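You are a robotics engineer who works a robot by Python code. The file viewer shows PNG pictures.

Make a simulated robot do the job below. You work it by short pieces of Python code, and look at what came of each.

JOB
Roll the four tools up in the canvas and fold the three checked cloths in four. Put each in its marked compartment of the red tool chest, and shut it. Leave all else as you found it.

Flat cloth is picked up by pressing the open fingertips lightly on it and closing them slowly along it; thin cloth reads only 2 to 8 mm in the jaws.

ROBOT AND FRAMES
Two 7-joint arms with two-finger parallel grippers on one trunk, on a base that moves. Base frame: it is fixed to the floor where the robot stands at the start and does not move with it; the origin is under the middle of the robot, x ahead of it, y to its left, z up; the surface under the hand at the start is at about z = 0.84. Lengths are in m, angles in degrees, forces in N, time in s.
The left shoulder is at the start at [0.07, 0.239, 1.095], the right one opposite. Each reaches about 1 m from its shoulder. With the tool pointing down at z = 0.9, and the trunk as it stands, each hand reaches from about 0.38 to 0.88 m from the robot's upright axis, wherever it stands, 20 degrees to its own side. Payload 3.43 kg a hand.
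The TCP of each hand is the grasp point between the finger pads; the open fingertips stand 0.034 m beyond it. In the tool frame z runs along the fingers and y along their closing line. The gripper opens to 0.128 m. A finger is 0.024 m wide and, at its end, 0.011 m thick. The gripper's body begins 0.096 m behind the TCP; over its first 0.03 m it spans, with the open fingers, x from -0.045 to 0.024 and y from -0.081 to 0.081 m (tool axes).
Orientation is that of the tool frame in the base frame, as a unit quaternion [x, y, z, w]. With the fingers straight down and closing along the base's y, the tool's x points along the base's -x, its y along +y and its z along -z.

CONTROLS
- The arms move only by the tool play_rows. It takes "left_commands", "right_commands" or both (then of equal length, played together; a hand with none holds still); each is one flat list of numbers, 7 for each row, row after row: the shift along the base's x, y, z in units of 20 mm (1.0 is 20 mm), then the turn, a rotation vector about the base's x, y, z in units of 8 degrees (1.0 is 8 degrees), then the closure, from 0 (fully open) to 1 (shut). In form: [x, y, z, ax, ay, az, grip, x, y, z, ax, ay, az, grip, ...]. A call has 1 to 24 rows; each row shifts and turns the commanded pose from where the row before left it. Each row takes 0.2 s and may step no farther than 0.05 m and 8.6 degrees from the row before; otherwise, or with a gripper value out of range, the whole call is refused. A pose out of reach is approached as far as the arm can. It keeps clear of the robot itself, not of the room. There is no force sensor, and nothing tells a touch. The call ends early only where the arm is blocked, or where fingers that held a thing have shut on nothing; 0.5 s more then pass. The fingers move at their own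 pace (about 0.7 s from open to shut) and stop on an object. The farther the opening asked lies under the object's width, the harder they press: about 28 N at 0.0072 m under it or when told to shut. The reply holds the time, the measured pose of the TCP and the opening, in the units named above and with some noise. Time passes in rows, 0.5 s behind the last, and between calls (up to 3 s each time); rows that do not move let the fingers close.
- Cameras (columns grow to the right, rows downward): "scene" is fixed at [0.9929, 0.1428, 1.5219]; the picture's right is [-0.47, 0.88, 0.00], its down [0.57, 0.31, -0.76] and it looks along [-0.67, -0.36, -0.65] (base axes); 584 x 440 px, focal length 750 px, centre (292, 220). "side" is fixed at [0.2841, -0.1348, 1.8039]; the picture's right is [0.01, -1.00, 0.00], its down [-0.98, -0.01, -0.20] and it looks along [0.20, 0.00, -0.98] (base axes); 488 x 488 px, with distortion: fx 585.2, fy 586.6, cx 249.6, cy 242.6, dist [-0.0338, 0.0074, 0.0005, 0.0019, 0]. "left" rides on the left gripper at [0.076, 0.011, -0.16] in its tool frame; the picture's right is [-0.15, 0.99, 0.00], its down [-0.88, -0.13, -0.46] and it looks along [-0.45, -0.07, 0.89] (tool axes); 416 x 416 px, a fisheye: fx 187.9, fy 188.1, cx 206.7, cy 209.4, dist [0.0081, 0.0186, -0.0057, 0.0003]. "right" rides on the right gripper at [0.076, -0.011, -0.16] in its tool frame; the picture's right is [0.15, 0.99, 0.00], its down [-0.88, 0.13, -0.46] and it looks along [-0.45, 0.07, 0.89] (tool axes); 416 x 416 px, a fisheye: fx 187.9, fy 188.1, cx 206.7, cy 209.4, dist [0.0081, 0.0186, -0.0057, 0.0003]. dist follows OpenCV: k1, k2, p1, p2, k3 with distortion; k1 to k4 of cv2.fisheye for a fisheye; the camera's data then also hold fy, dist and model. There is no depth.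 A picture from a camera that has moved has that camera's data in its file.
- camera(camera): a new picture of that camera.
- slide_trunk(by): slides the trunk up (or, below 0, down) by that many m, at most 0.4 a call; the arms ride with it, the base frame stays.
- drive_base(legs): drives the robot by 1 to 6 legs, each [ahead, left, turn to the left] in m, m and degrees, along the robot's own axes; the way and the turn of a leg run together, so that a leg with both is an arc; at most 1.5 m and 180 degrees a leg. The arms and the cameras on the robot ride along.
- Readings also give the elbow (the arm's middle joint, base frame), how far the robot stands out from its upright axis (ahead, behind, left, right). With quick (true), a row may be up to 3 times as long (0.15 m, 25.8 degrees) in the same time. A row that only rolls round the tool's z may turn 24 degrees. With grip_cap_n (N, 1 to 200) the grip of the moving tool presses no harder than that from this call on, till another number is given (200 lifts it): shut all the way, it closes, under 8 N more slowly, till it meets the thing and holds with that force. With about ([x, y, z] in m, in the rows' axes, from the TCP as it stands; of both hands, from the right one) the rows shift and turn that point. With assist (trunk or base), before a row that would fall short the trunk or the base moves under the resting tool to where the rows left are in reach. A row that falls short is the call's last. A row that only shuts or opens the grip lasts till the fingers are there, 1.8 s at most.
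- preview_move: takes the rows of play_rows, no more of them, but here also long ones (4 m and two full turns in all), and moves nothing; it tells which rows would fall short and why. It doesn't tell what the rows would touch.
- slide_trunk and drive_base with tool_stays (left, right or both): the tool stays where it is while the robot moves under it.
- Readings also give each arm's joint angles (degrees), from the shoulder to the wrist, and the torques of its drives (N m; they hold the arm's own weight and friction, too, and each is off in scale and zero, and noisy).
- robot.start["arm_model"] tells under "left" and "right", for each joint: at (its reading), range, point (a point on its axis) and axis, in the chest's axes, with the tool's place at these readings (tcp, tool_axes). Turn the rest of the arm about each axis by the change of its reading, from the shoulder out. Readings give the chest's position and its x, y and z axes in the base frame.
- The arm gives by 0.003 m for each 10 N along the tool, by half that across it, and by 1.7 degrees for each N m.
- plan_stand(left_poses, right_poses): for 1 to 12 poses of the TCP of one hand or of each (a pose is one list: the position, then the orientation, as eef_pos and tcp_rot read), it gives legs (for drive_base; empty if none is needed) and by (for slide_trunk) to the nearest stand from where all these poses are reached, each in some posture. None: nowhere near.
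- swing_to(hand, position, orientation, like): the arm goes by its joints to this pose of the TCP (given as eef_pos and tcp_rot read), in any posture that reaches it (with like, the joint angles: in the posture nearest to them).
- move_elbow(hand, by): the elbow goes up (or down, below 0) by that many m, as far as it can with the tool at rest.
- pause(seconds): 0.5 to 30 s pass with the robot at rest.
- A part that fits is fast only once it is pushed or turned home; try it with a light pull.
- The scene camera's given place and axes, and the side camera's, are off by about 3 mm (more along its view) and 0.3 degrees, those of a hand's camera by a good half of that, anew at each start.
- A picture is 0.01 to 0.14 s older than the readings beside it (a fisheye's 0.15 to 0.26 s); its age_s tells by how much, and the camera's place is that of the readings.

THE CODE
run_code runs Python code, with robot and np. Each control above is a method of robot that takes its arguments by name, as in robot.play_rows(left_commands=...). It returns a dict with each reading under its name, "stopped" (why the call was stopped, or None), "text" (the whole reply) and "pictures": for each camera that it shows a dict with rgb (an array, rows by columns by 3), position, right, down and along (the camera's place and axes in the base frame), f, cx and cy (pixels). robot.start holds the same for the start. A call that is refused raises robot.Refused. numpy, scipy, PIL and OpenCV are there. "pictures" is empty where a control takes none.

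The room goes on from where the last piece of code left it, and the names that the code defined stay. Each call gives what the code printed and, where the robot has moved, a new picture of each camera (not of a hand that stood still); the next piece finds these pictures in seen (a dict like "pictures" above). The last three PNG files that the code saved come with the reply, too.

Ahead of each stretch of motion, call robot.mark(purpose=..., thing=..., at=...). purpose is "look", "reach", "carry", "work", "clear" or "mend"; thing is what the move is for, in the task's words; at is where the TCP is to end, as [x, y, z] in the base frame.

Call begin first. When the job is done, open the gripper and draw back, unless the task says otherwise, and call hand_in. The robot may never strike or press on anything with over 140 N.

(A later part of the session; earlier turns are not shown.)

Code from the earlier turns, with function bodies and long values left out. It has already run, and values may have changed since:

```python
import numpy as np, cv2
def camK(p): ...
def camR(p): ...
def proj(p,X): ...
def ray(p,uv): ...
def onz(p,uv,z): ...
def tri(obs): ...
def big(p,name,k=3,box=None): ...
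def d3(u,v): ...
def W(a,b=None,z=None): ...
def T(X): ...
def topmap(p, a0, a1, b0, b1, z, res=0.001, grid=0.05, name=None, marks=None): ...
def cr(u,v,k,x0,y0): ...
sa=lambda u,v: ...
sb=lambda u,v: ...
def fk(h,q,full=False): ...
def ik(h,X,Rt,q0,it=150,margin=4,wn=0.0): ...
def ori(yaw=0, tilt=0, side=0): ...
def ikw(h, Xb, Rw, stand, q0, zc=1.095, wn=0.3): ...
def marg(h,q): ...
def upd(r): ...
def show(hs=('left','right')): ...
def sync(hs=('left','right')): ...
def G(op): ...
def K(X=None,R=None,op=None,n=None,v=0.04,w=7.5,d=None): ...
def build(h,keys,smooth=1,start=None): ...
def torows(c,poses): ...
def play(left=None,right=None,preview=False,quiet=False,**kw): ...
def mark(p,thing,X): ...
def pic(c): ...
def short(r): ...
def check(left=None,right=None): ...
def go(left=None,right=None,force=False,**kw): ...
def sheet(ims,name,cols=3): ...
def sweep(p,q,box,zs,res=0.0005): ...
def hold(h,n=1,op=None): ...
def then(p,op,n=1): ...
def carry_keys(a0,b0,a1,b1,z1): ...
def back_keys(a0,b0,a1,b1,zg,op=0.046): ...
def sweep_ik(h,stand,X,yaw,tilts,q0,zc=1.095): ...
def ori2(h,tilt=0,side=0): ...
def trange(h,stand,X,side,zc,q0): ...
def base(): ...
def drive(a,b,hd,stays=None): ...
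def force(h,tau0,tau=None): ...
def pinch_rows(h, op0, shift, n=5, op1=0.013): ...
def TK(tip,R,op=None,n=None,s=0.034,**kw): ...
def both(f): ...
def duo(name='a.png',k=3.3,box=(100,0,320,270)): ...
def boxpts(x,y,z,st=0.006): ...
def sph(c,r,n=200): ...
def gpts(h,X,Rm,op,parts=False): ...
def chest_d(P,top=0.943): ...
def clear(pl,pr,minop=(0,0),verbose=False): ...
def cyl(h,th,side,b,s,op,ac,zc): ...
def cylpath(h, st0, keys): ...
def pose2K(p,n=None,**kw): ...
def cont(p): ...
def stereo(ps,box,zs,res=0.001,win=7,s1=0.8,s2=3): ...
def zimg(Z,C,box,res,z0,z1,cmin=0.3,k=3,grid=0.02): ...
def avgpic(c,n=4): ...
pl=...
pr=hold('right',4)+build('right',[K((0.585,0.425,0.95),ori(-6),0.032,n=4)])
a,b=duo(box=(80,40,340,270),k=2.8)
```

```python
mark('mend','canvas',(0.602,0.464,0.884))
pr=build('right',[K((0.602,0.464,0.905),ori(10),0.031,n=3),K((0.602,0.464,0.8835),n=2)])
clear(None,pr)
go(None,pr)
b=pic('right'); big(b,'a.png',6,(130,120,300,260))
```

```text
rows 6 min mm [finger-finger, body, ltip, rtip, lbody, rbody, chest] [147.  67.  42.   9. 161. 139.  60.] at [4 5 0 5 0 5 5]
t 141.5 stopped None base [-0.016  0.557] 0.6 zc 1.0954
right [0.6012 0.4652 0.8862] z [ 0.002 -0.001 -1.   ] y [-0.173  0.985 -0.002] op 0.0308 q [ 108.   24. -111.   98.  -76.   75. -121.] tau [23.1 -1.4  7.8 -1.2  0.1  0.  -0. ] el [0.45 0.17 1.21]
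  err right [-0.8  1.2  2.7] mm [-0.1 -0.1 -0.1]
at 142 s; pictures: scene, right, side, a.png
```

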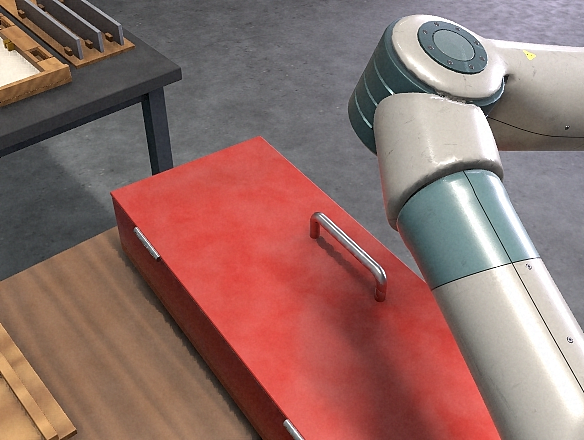

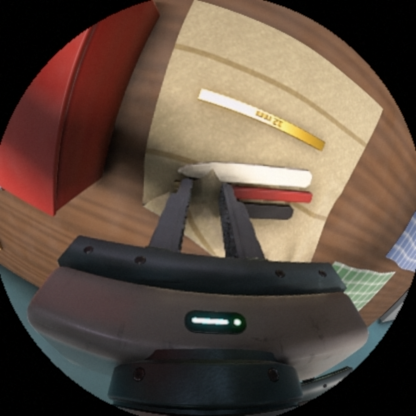

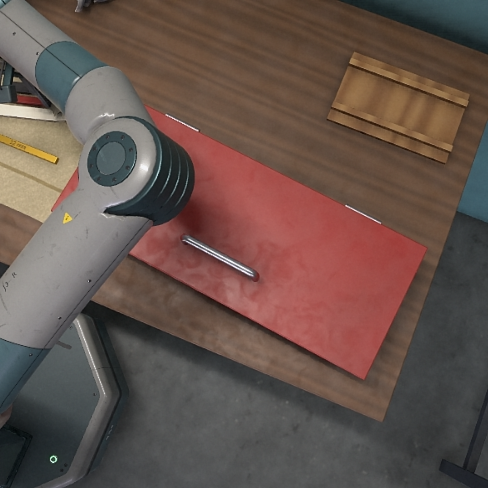

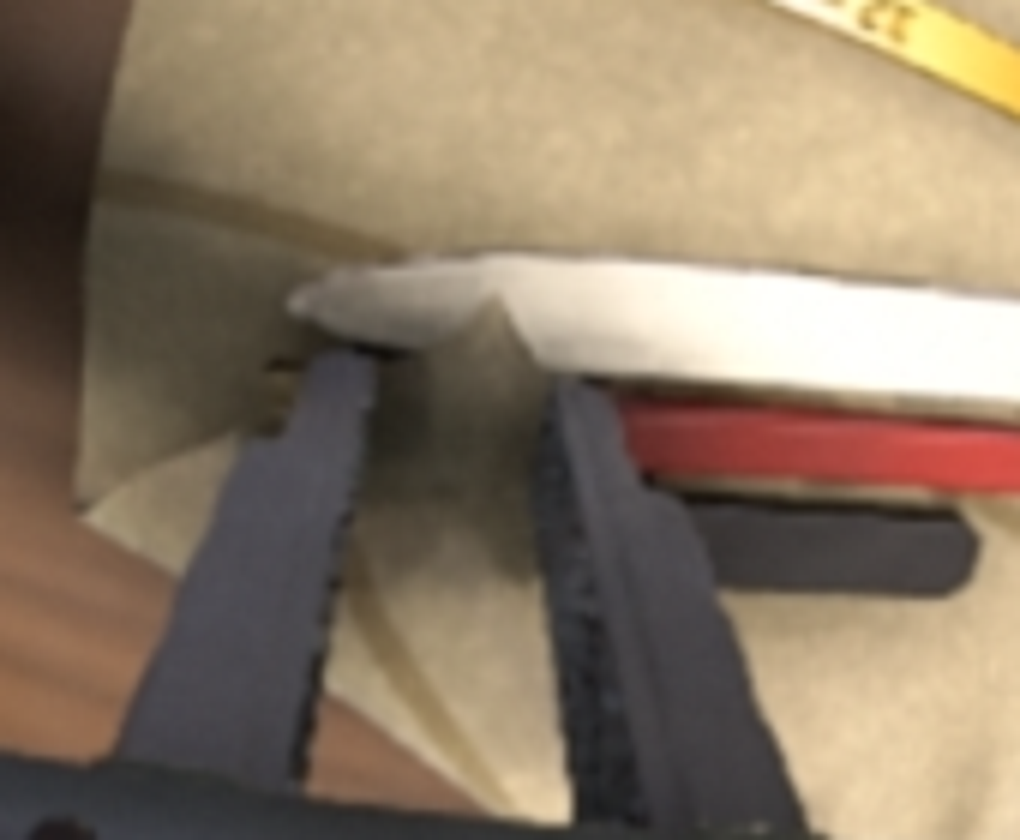

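```python
pr=pinch_rows('right',0.031,(0,0,0.0005),n=4)
go(None,pr+[pr[-1]])
pr=build('right',[TK((0.615,0.46,0.895),ori(6),n=2),TK((0.67,0.435,0.92),ori(-15,-6,3),n=3),TK((0.73,0.408,0.872),ori(-35,-14,6),n=4)])
pl=hold('left',5)+build('left',[TK((0.725,0.612,0.868),ori(50,-14,-10),n=4)])
clear(pl,pr)
mark('mend','canvas',T(pr[-1][0]))
go(pl,pr)
a,b=duo(box=(60,0,360,270),k=2.4)
```

```text
t 148.3 stopped None base [-0.016  0.557] 0.6 zc 1.0953
right [0.6013 0.465  0.8861] z [ 0.     0.006 -1.   ] y [-0.177  0.984  0.006] op 0.0021 q [ 107.   25. -111.   98.  -76.   75. -122.] tau [23.3 -1.   7.3 -1.   0.1  0.2  0. ] el [0.45 0.17 1.2 ]
  err right [-0.7  1.   2.1] mm [ 0.4 -0.   0.2]
rows 10 min mm [finger-finger, body, ltip, rtip, lbody, rbody, chest] [155.  45.  24.  21. 138. 145.  67.] at [2 2 9 0 9 9 0]
t 151.0 stopped None base [-0.016  0.557] 0.6 zc 1.0957
left [0.7327 0.6143 0.9021] z [-0.24  -0.178 -0.954] y [-0.746  0.663  0.064] op 0.0019 q [  97.    5. -104.   39.  -59.   93.  -99.] tau [33.5  5.3  4.  -4.  -1.5  1.4 -0.2] el [0.48 0.81 1.14]
right [0.7371 0.4087 0.9054] z [-0.244  0.118 -0.963] y [ 0.558  0.829 -0.04 ] op 0.0023 q [ 100.   14. -110.   45.  -58.   94. -117.] tau [31.5  3.6  3.8 -4.6 -1.6  1.1  0.1] el [0.48 0.25 1.16]
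  err left [-0.5 -3.4  1.6] mm [-0.5 -0.1  0.2]
  err right [-1.1  4.1  0.6] mm [ 1.   0.2 -0.1]
at 151 s; pictures: scene, right, left, side, a.png
```

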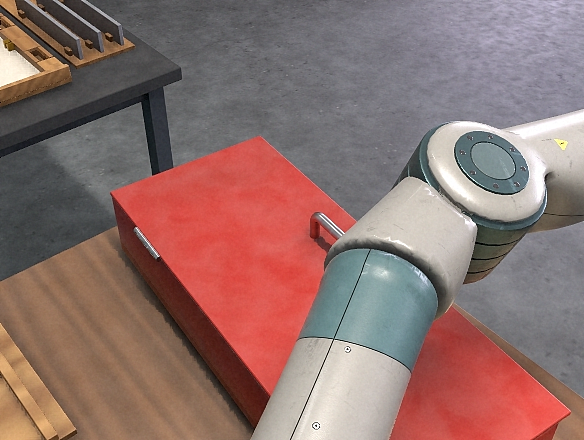

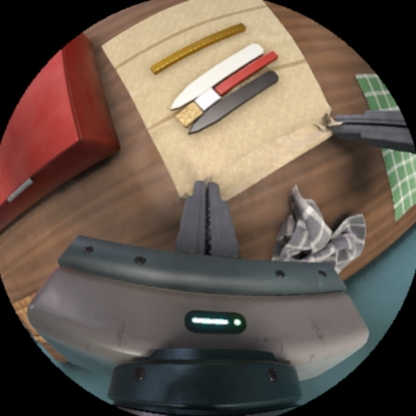

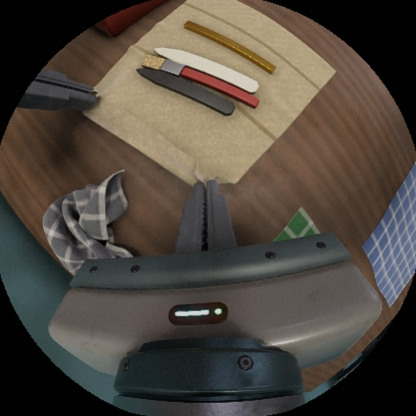

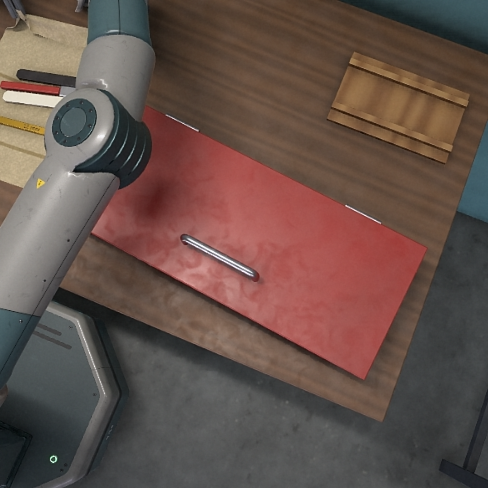

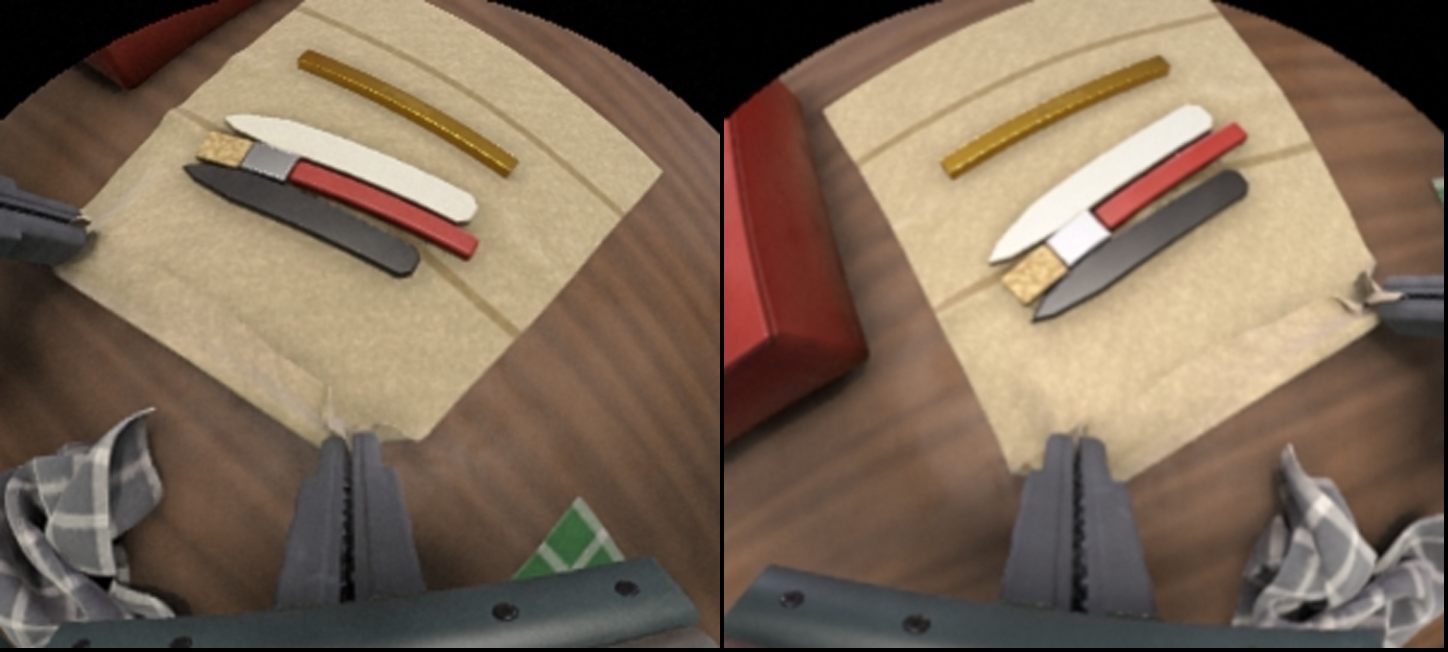

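```python
pl=build('left',[TK((0.728,0.607,0.862),ori(50,-14,-10),n=1),TK((0.732,0.607,0.862),ori(50,-14,-10),0.03,n=1)],0)
pr=build('right',[TK((0.733,0.413,0.864),ori(-35,-14,6),n=1),TK((0.737,0.413,0.864),ori(-35,-14,6),0.03,n=1)],0)
pl+=build('left',[TK((0.738,0.612,0.90),ori(52,-10,-8),0.036,n=2),TK((0.68,0.70,0.97),ori(62,0,-6),0.04,n=5)],1,cont(pl))
pr+=build('right',[TK((0.742,0.41,0.90),ori(-42,-10,4),0.036,n=2),TK((0.62,0.46,0.945),ori(-78),0.04,n=5)],1,cont(pr))
clear(pl,pr)
mark('mend','four tools',T(pr[-1][0]))
go(pl,pr)
a=pic('left'); b=pic('right')
sheet([topmap(p,0.38,0.80,0.35,0.69,0.846,0.0005,0.02) for p in (a,b)],'b.png',2)
```

```text
rows 10 min mm [finger-finger, body, ltip, rtip, lbody, rbody, chest] [140.  72.  17.  20. 132. 137.  78.] at [2 9 1 1 0 0 6]
t 154.4 stopped None base [-0.016  0.557] 0.6 zc 1.0943
left [0.6798 0.7044 1.0043] z [ 0.    -0.105 -0.995] y [-0.882  0.468 -0.049] op 0.039 q [ 114.   25. -108.   77.  -64.   83.  -71.] tau [29.5 -0.7  9.3 -3.6  0.2 -0.3 -0.1] el [0.42 0.96 1.25]
right [0.6194 0.4613 0.9791] z [-0.002 -0.004 -1.   ] y [ 0.978  0.21  -0.003] op 0.0395 q [ 121.   21. -119.   91.  -61.   75.  -43.] tau [25.2 -0.9  8.2 -3.7  0.1  0.1 -0. ] el [0.42 0.19 1.29]
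  err left [-0.2  0.8  0.5] mm [-0.  -0.  -0.1]
  err right [-0.6  1.3  0.1] mm [-0.2  0.1  0.1]
at 154 s; pictures: scene, right, left, side, b.png
```

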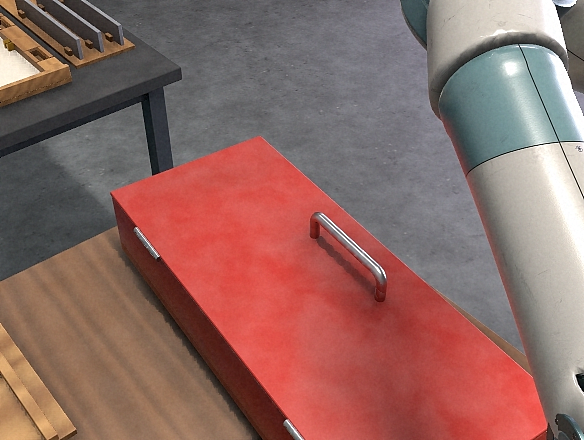

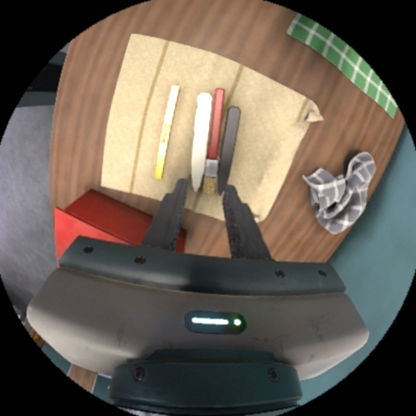

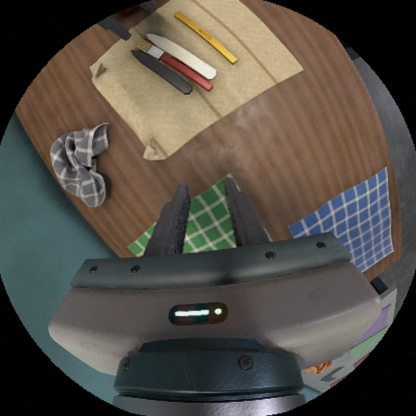

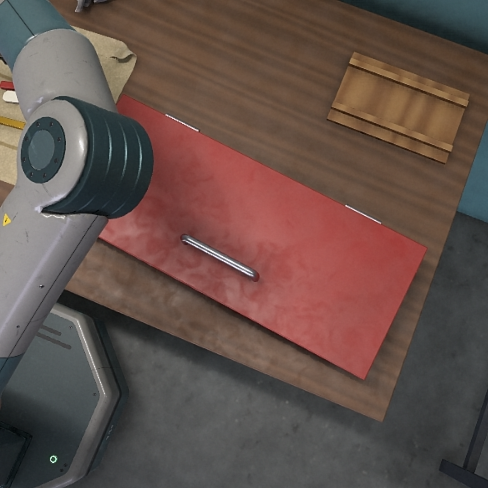

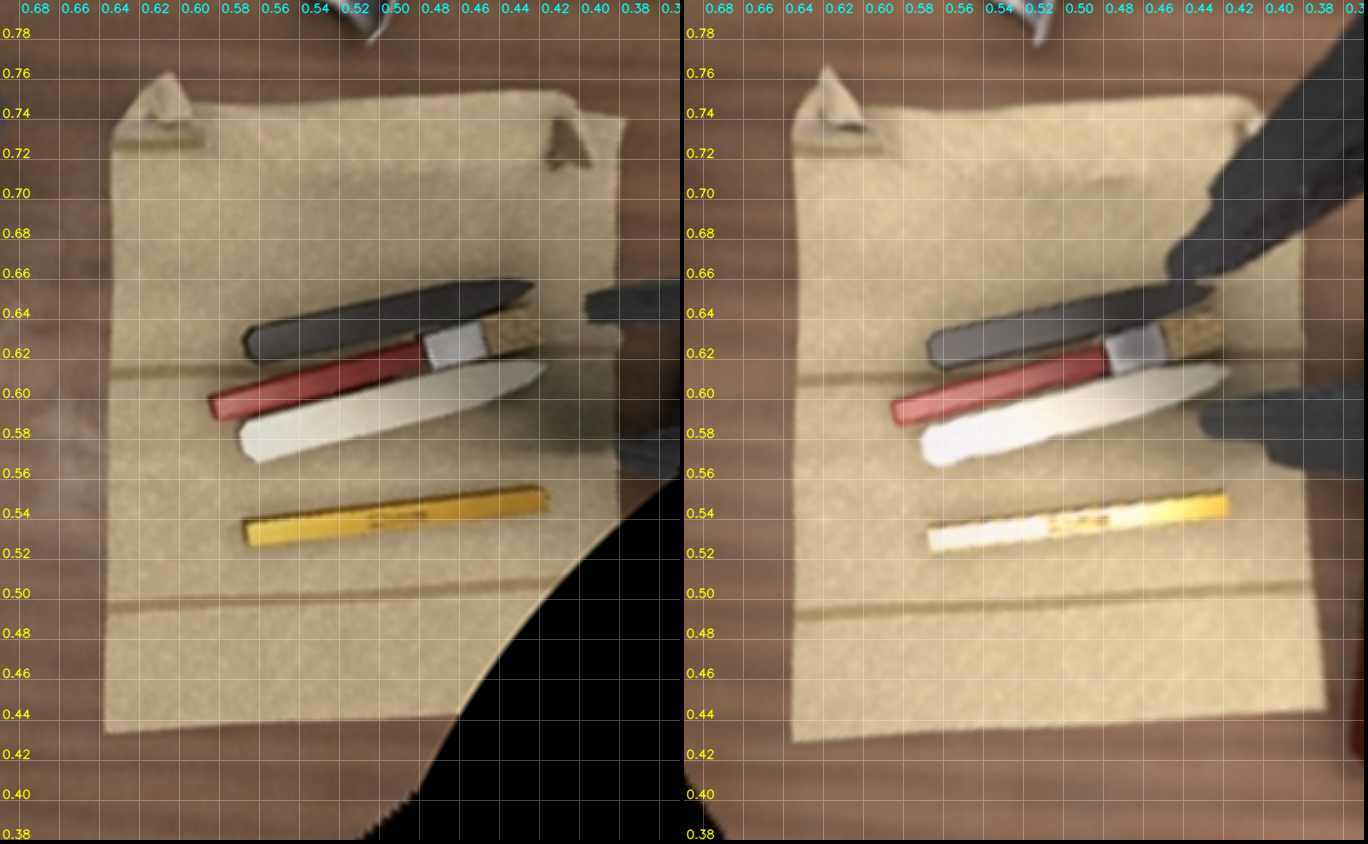

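```python
def ntip(a,b,yaw,off):  # TCP a,b for a finger centre at a,b; off = distance along the closing line
    y=np.radians(yaw+90); return a-off*np.cos(y), b+off*np.sin(y)
# closing line for yaw=-76 is (cos14, +sin14)
c14,s14=np.cos(np.radians(14)),np.sin(np.radians(14))
x0=(0.596-0.0205*c14,0.498-0.0205*s14)
mark('mend','white tool',(0.543,0.492,0.8815))
pr=build('right',[K((*x0,0.90),ori(-76),0.03,n=3),K((*x0,0.8815),n=2)])
go(None,pr)
pr=build('right',[K((0.5435,0.492,0.8815),ori(-83),n=4)])
go(None,pr)
b=pic('right'); a=pic('left')
sheet([topmap(p,0.48,0.70,0.38,0.66,0.849,0.0004,0.02) for p in (a,b)],'b.png',2)
```

```text
t 156.0 stopped None base [-0.016  0.557] 0.6 zc 1.095
right [0.5754 0.4943 0.8832] z [ 0.003 -0.004 -1.   ] y [0.97  0.241 0.002] op 0.0296 q [ 116.   18. -123.  101.  -68.   63.  -33.] tau [24.  -1.5  7.2 -1.9  0.4  0.  -0.1] el [0.44 0.22 1.26]
  err right [-0.7  1.3  1.7] mm [-0.2 -0.2 -0. ]
t 157.4 stopped None base [-0.016  0.557] 0.6 zc 1.0949
right [0.5428 0.4936 0.8831] z [ 0.003  0.001 -1.   ] y [0.992 0.123 0.003] op 0.0296 q [ 118.   19. -124.  108.  -69.   61.  -21.] tau [23.2 -0.5  6.6 -1.5  0.3  0.2  0. ] el [0.43 0.21 1.28]
  err right [-0.7  1.6  1.6] mm [ 0.  -0.2  0. ]
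at 157 s; pictures: scene, right, side, b.png
```

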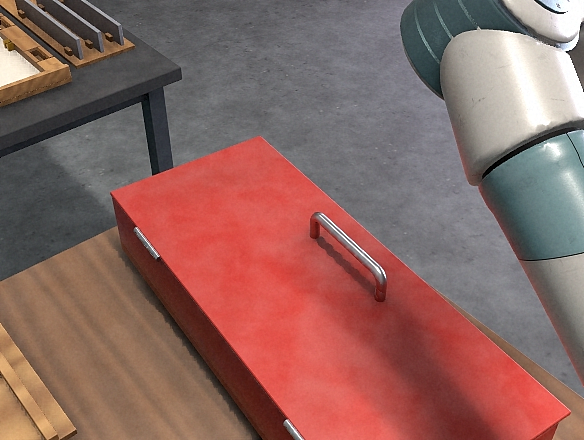

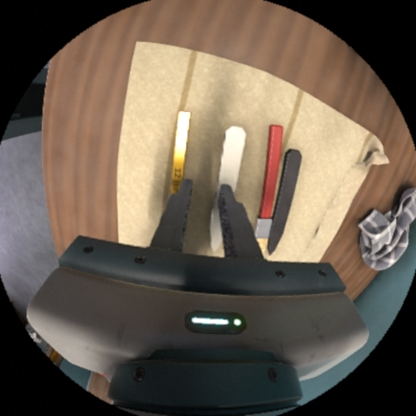

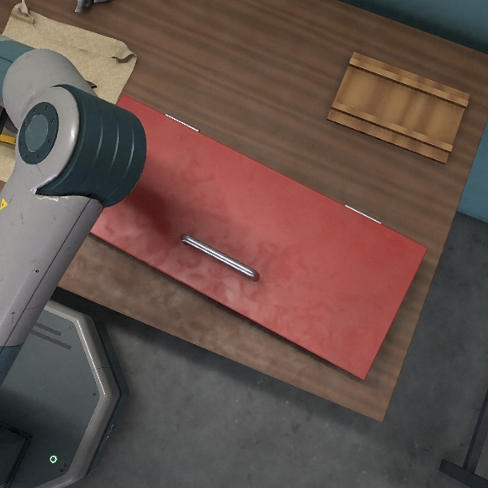

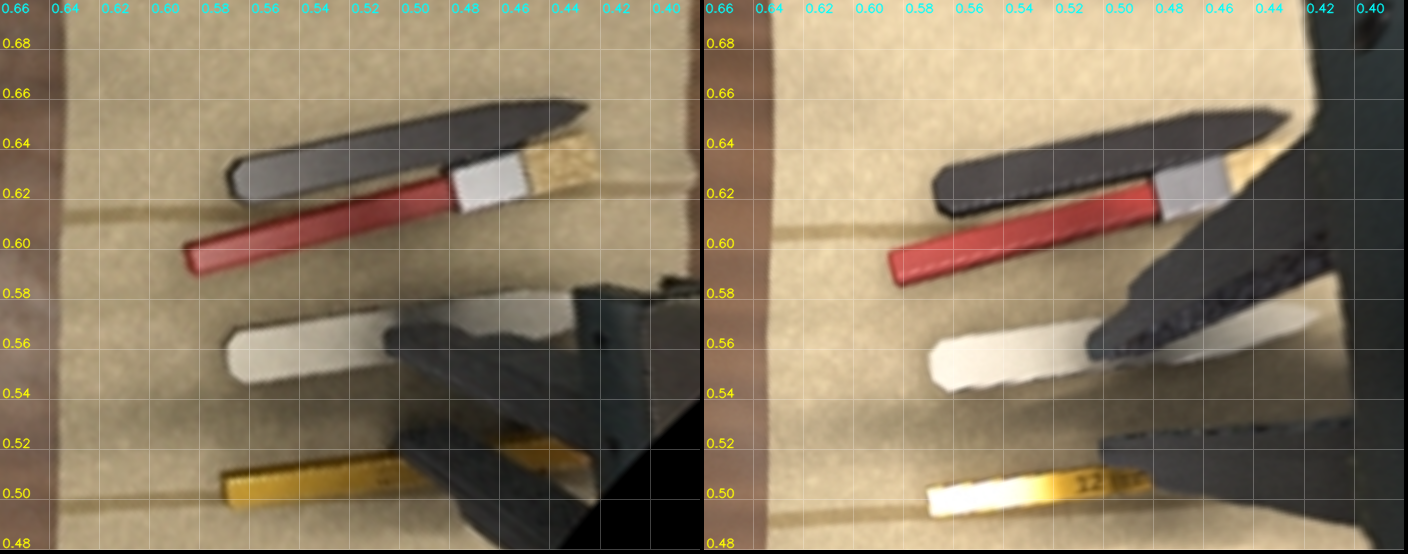

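```python
mark('mend','four tools',(0.644,0.503,0.877))
pr=build('right',[K((0.555,0.494,0.90),op=0.04,n=1),K((0.63,0.50,0.90),ori(-77),0.058,n=3),K((0.630,0.50,0.8765),n=2)])
for op in (0.048,0.04,0,0): pr=then(pr,op)
go(None,pr,grip_cap_n=12)
pr=build('right',[K((0.633,0.501,0.881),ori(-79),n=1),K((0.643,0.505,0.881),ori(-87),n=2),K((0.644,0.505,0.8765),n=1)])
go(None,pr)
b=pic('right'); a=pic('left')
sheet([topmap(p,0.48,0.70,0.38,0.66,0.849,0.0004,0.02) for p in (a,b)],'b.png',2)
```

```text
t 165.3 stopped None base [-0.016  0.557] 0.6 zc 1.0949
right [0.6294 0.5007 0.8769] z [-0.002  0.001 -1.   ] y [ 0.974  0.225 -0.002] op 0.0357 q [ 112.   16. -122.   89.  -66.   66.  -40.] tau [27.3 -0.6  8.1 -3.2  0.2  0.1  0. ] el [0.46 0.23 1.24]
  err right [-0.6  0.7  0.4] mm [ 0.1  0.1 -0. ]
t 167.2 stopped None base [-0.016  0.557] 0.6 zc 1.0949
right [0.6433 0.5062 0.8768] z [-0.002 -0.006 -1.   ] y [ 0.998  0.056 -0.002] op 0.0357 q [ 112.   14. -123.   86.  -65.   67.  -32.] tau [27.1 -0.1  7.9 -3.5  0.1  0.2 -0. ] el [0.46 0.25 1.24]
  err right [-0.7  1.2  0.3] mm [-0.4  0.1  0.2]
at 168 s; pictures: scene, right, side, b.png
```

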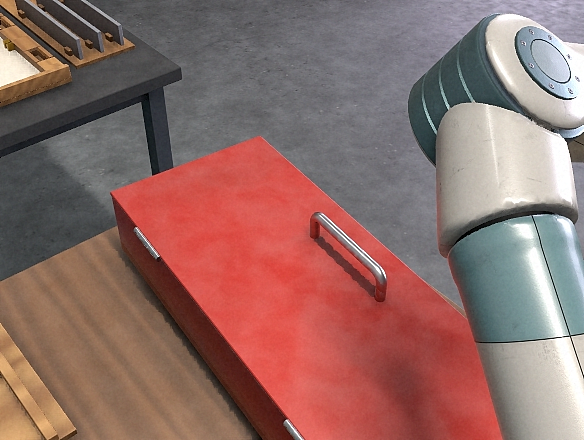

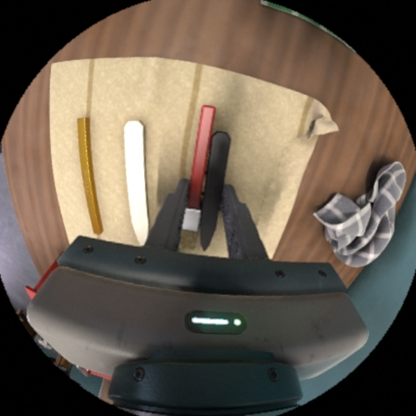

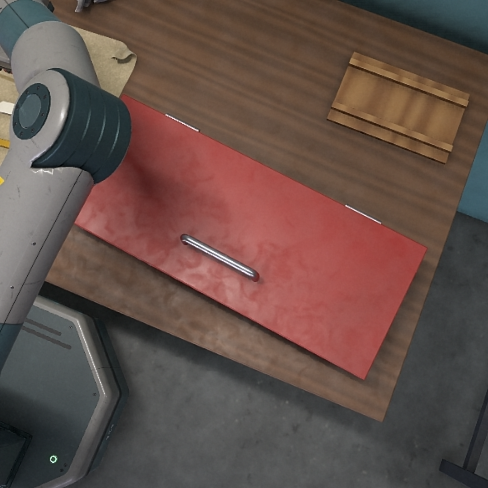

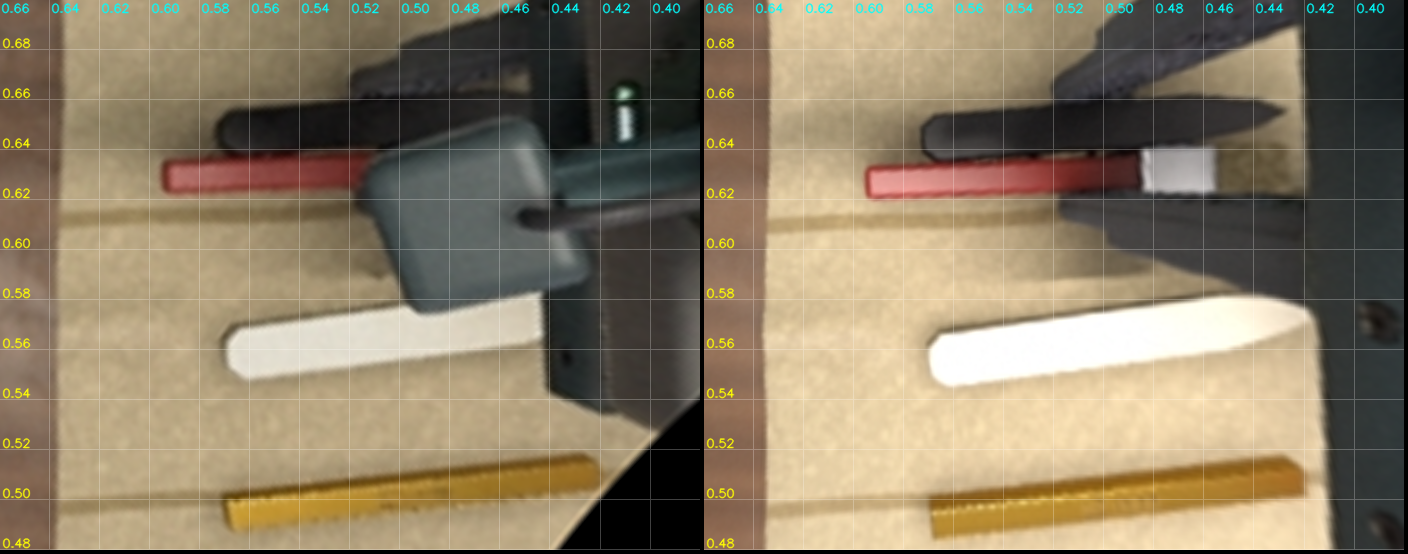

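```python
mark('mend','four tools',(0.536,0.497,0.877))
pr=hold('right',1,0.048); pr+=build('right',[K((0.644,0.505,0.902),n=1),K((0.537,0.497,0.902),ori(-83),0.10,n=4),K((0.537,0.497,0.8768),n=2)],1,cont(pr))
for op in (0.085,0.072,0.06,0.05,0.042,0.036,0,0): pr=then(pr,op)
go(None,pr,grip_cap_n=12)
b=pic('right'); big(b,'a.png',6,(110,90,320,260))
```

```text
t 180.0 stopped None base [-0.016  0.557] 0.6 zc 1.0951
right [0.5361 0.4977 0.8771] z [-0.003  0.002 -1.   ] y [ 0.993  0.12  -0.003] op 0.0336 q [ 118.   18. -125.  108.  -69.   60.  -20.] tau [24.5 -0.3  7.7 -2.8  0.1  0.2  0. ] el [0.44 0.21 1.27]
  err right [-0.9  0.7  0.3] mm [ 0.1  0.2 -0.1]
at 181 s; pictures: scene, right, side, a.png
```

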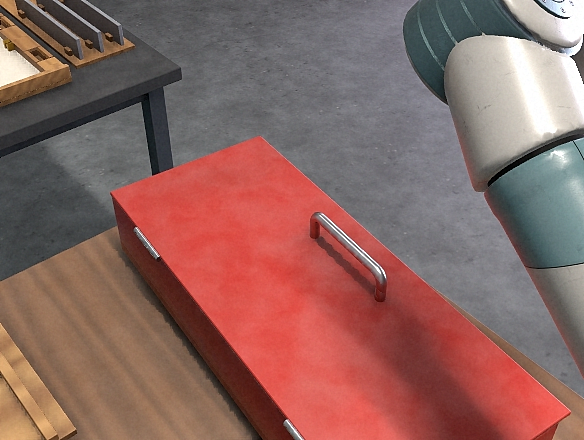

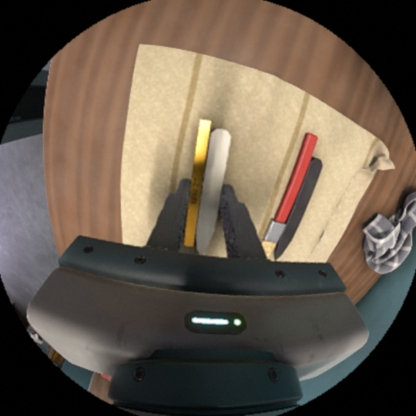

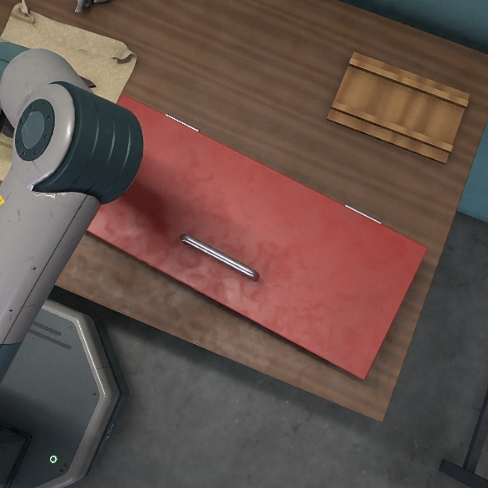

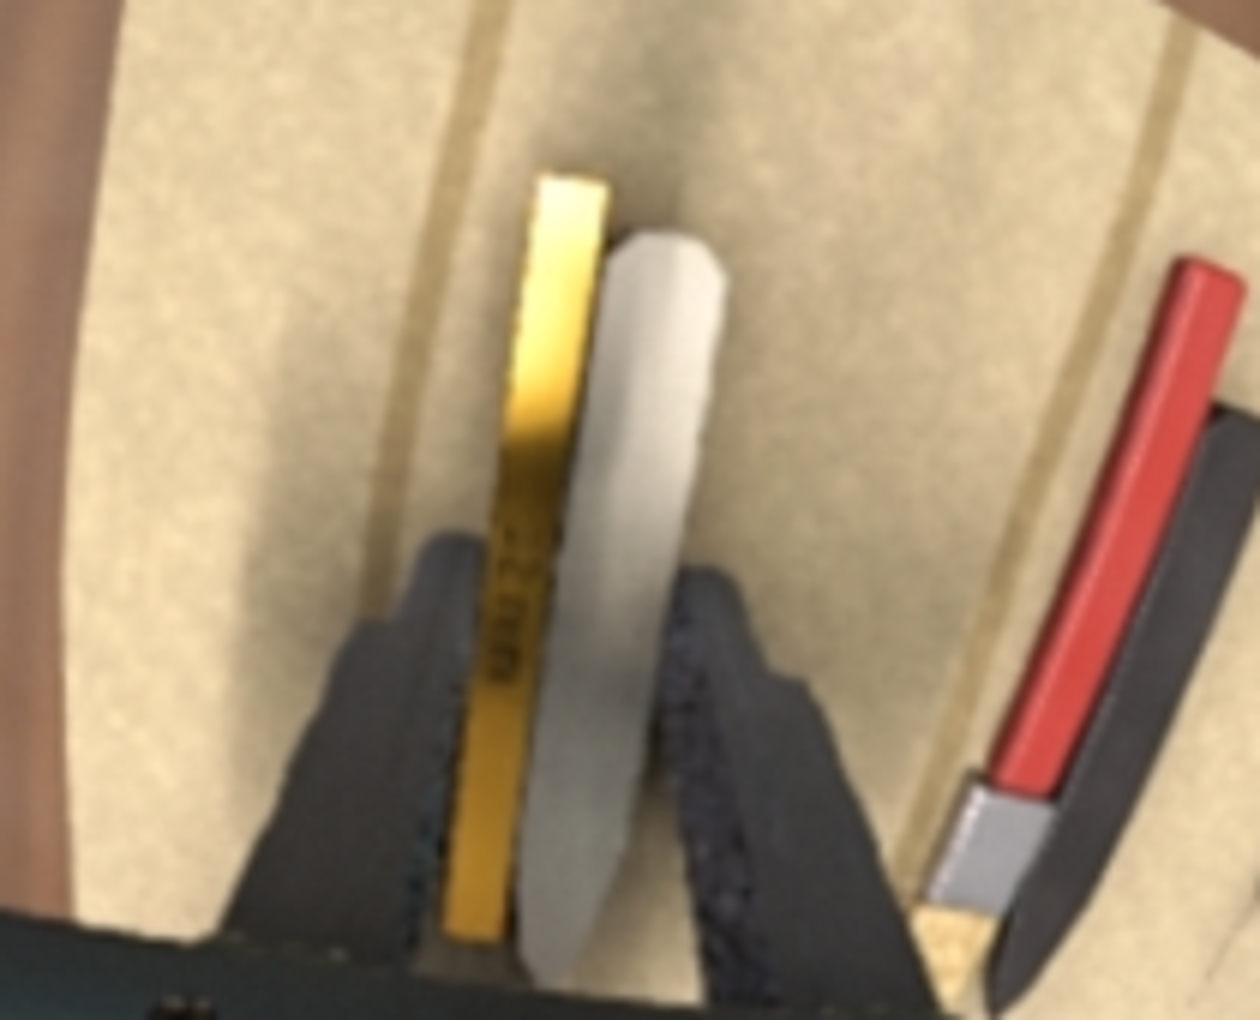

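```python
mark('mend','four tools',(0.645,0.508,0.888))
pr=build('right',[K((0.542,0.497,0.893),n=2),K((0.645,0.508,0.895),ori(-87),n=4),K((0.645,0.508,0.8885),n=1)])
go(None,pr)
b=pic('right'); big(b,'a.png',6,(110,90,320,260))
```

```text
t 183.5 stopped None base [-0.016  0.557] 0.6 zc 1.0948
right [0.644  0.5096 0.8882] z [ 0.  0. -1.] y [0.998 0.057 0.   ] op 0.0336 q [ 113.   14. -122.   85.  -64.   67.  -33.] tau [28.2 -0.4  8.3 -3.3  0.1  0.1  0.1] el [0.46 0.25 1.24]
  err right [-1.   1.6 -0.3] mm [0.  0.  0.3]
at 184 s; pictures: scene, right, side, a.png
```

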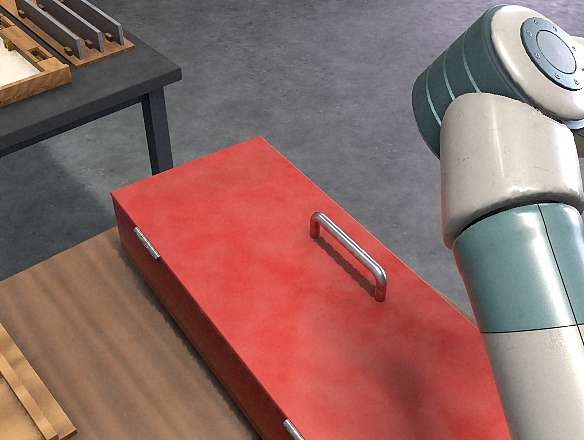

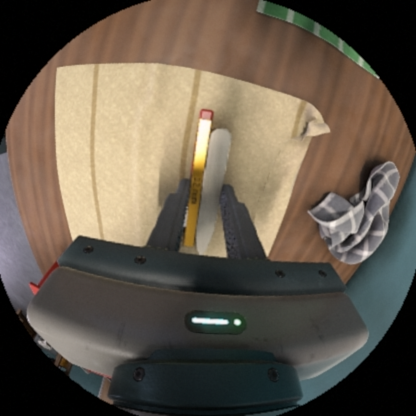

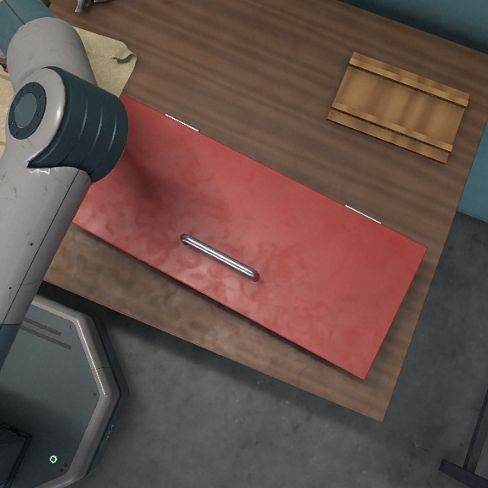

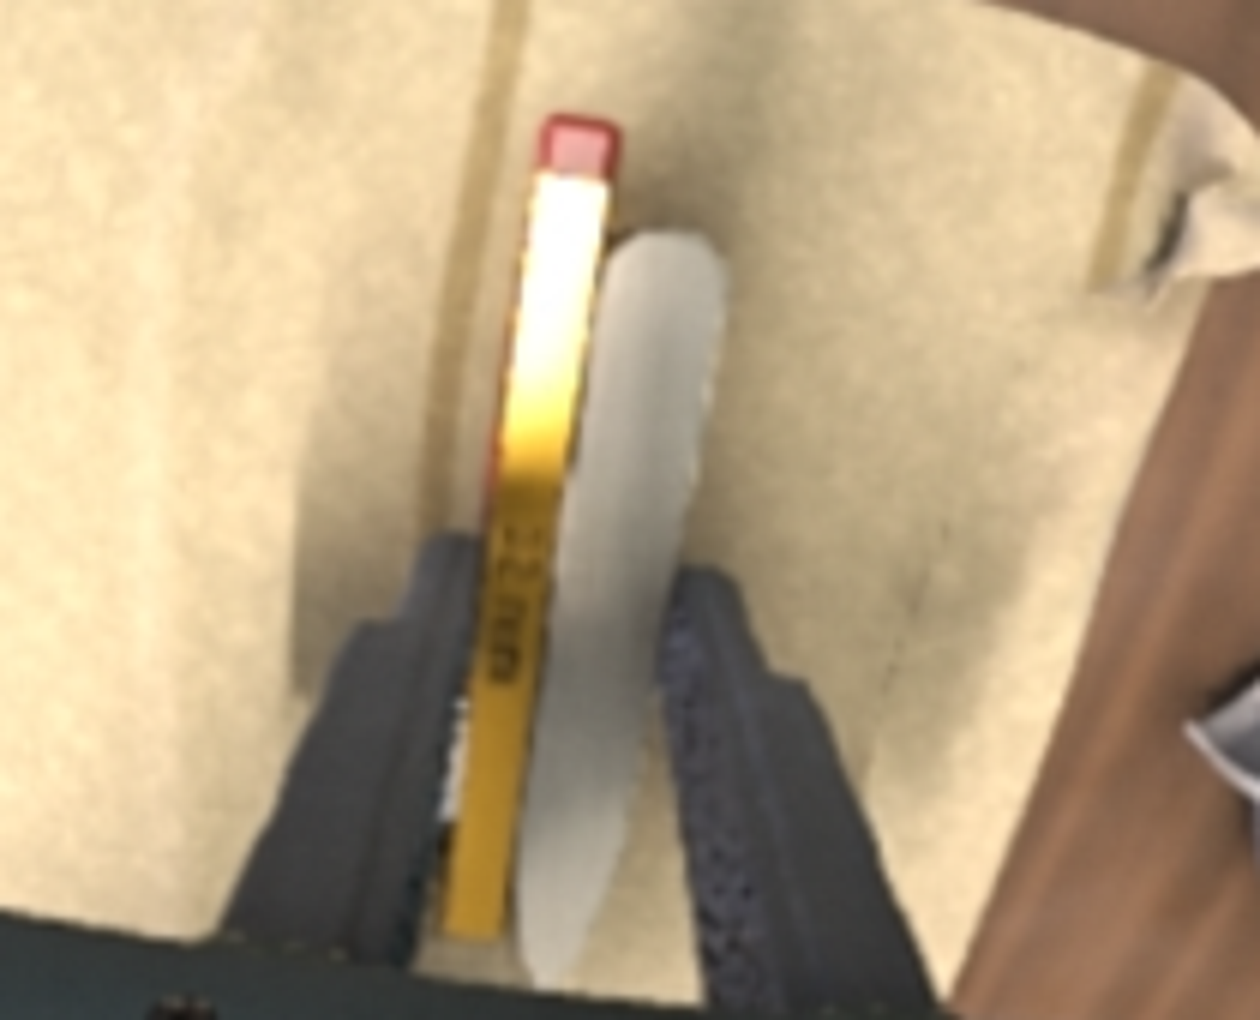

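```python
mark('reach','canvas',(0.735,0.398,0.8725))
pr=hold('right',1,0.044); pr+=build('right',[K((0.645,0.508,0.915),n=2),K((0.725,0.40,0.925),ori2('right',0,2),0.036,n=4),K((0.738,0.398,0.905),n=1)],1,cont(pr))
pl=hold('left',3); pl+=build('left',[K((0.725,0.63,0.94),ori2('left',0,2),0.04,n=4),K((0.735,0.615,0.905),n=1)])
clear(pl,pr)
go(pl,pr,grip_cap_n=25)
a,b=duo()
sheet([topmap(p,0.58,0.80,0.35,0.67,0.843,0.00047,0.02) for p in (a,b)],'b.png',2)
```

```text
rows 9 min mm [finger-finger, body, ltip, rtip, lbody, rbody, chest] [154.   9.  31.  14. 159. 144.  76.] at [0 8 8 0 8 0 8]
t 187.8 stopped None base [-0.016  0.557] 0.6 zc 1.0952
left [0.7343 0.6153 0.9056] z [-0.001 -0.033 -0.999] y [-1.     0.002  0.001] op 0.039 q [ 105.    9. -114.   59.  -65.   78.  -46.] tau [32.9  2.5  7.1 -3.7 -0.  -0.2 -0.1] el [0.47 0.84 1.19]
right [0.7371 0.3982 0.9049] z [-0.004  0.034 -0.999] y [ 1.    -0.    -0.004] op 0.0355 q [ 109.   20. -122.   66.  -61.   74.  -52.] tau [29.2 -1.6  7.1 -3.4  0.2  0.   0. ] el [0.46 0.21 1.21]
  err left [-0.7  0.3  0.6] mm [ 0.1  0.  -0.1]
  err right [-0.9  0.2 -0.1] mm [-0.1  0.2 -0. ]
at 188 s; pictures: scene, right, left, side, a.png, b.png
```

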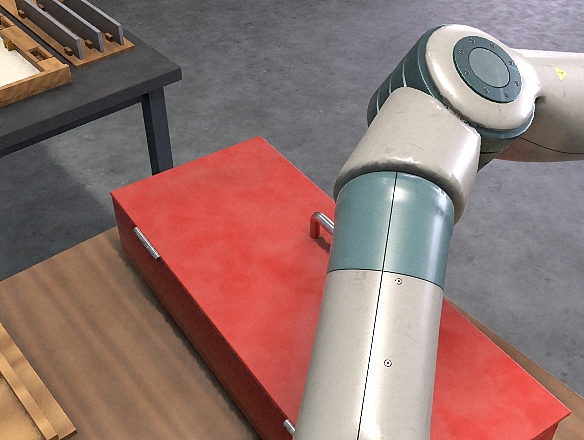

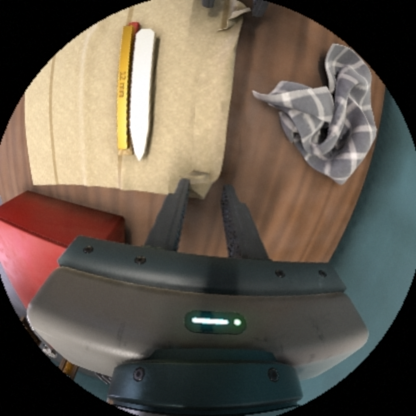

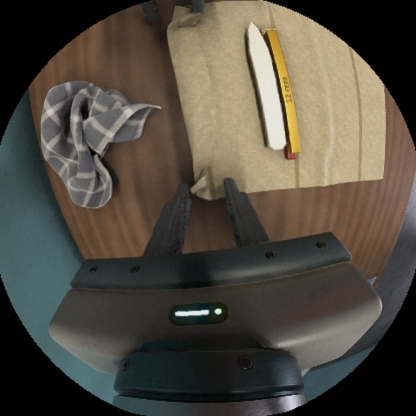

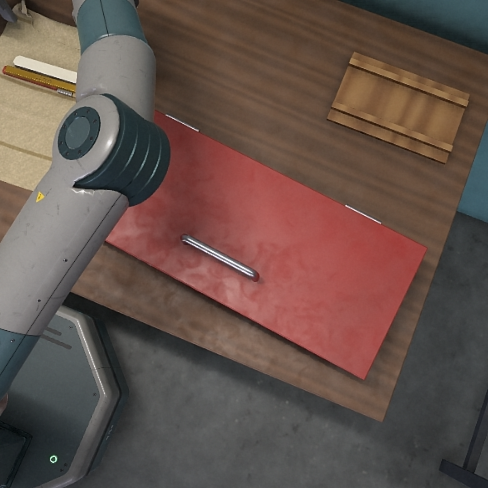

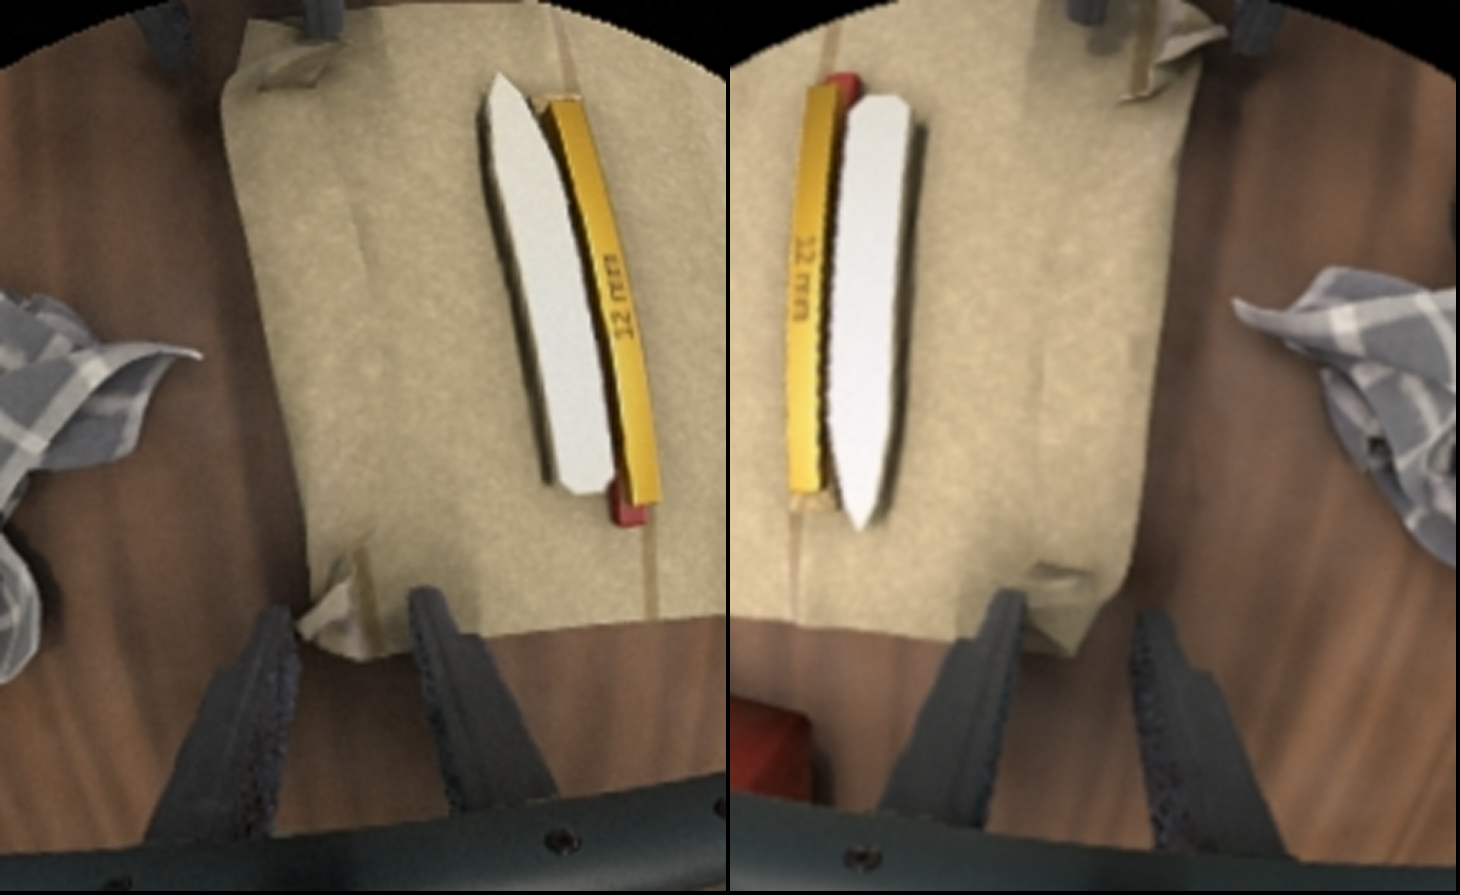

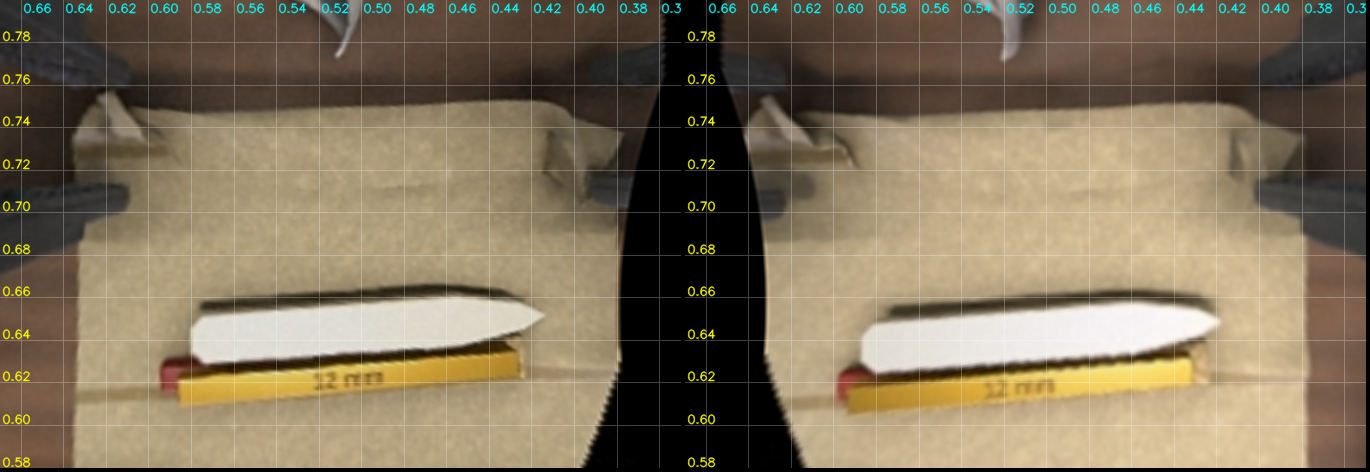

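```python
P10=dict(left=a,right=b)
pl=build('left',[K((0.738,0.616,0.8735),op=0.036,n=3)]); pr=build('right',[K((0.733,0.397,0.8738),op=0.032,n=3)])
go(pl,pr)
mark('work','canvas',(0.605,0.397,0.90))
pl=pinch_rows('left',0.036,(-0.016,0,0),n=4); pr=pinch_rows('right',0.032,(-0.014,0,0),n=4)
go(pl+[pl[-1]],pr+[pr[-1]])
bb={'left':0.614,'right':0.398}; da={'left':-0.003,'right':0.002}
pl,pr=both(lambda h:[TK((0.708+da[h],bb[h],0.868),ori2(h,6,2),n=2),TK((0.685+da[h],bb[h],0.889),ori2(h,14,2),n=2),TK((0.655+da[h],bb[h],0.893),ori2(h,22,2),n=2),TK((0.620+da[h],bb[h],0.872),ori2(h,30,2),n=3)])
clear(pl,pr)
go(pl,pr)
a,b=duo()
```

```text
t 189.3 stopped None base [-0.016  0.557] 0.6 zc 1.0952
left [0.7373 0.6159 0.8751] z [-0.004 -0.034 -0.999] y [-1.     0.002  0.003] op 0.0359 q [ 102.    8. -114.   58.  -66.   77.  -46.] tau [31.8  2.4  7.1 -2.2  0.  -0.2 -0. ] el [0.48 0.84 1.17]
right [0.7327 0.3976 0.8755] z [-0.001  0.037 -0.999] y [ 1.    -0.    -0.001] op 0.0315 q [ 107.   20. -122.   68.  -63.   72.  -50.] tau [26.4 -1.3  6.7 -2.6  0.3  0.  -0. ] el [0.46 0.2  1.2 ]
  err left [-0.7 -0.1  1.6] mm [ 0.1  0.2 -0.1]
  err right [-0.3  0.6  1.7] mm [ 0.1  0.1 -0. ]
t 191.2 stopped None base [-0.016  0.557] 0.6 zc 1.0959
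left [0.7212 0.6159 0.8752] z [-0.001 -0.033 -0.999] y [-1.     0.002  0.001] op 0.0023 q [ 104.   10. -115.   64.  -66.   74.  -43.] tau [31.5  1.   7.3 -1.9  0.1 -0.  -0.1] el [0.47 0.85 1.18]
right [0.7186 0.3981 0.8759] z [ 0.001  0.038 -0.999] y [ 1.    -0.     0.001] op 0.0025 q [ 108.   22. -122.   72.  -64.   70.  -48.] tau [26.  -1.5  6.9 -2.7  0.4  0.4 -0. ] el [0.45 0.19 1.21]
  err left [-0.8 -0.1  1.7] mm [ 0.1  0.  -0.1]
  err right [-0.4  1.1  2.1] mm [ 0.2 -0.1 -0. ]
rows 10 min mm [finger-finger, body, ltip, rtip, lbody, rbody, chest] [192.  11.   6.   6. 106. 106.  23.] at [2 1 0 0 9 9 9]
t 193.7 stopped None base [-0.016  0.557] 0.6 zc 1.0948
left [0.5993 0.6152 0.9021] z [ 0.493 -0.034 -0.869] y [-0.87   0.    -0.494] op 0.0023 q [ 120.   18. -125.  118. -108.   57.   15.] tau [26.2  0.3  7.5 -1.4 -0.5 -0.   0.1] el [0.42 0.91 1.29]
right [0.6041 0.3979 0.902 ] z [ 0.497  0.037 -0.867] y [ 0.868 -0.003  0.497] op 0.0023 q [ 119.   35. -125.  123. -113.   59.    5.] tau [21.6 -3.   8.4 -1.6 -0.4  0.1  0. ] el [0.39 0.1  1.25]
  err left [-0.7  0.   0.7] mm [0.  0.4 0. ]
  err right [-0.9  1.1  0.6] mm [ 0.2  0.2 -0.1]
at 194 s; pictures: scene, right, left, side, a.png
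```

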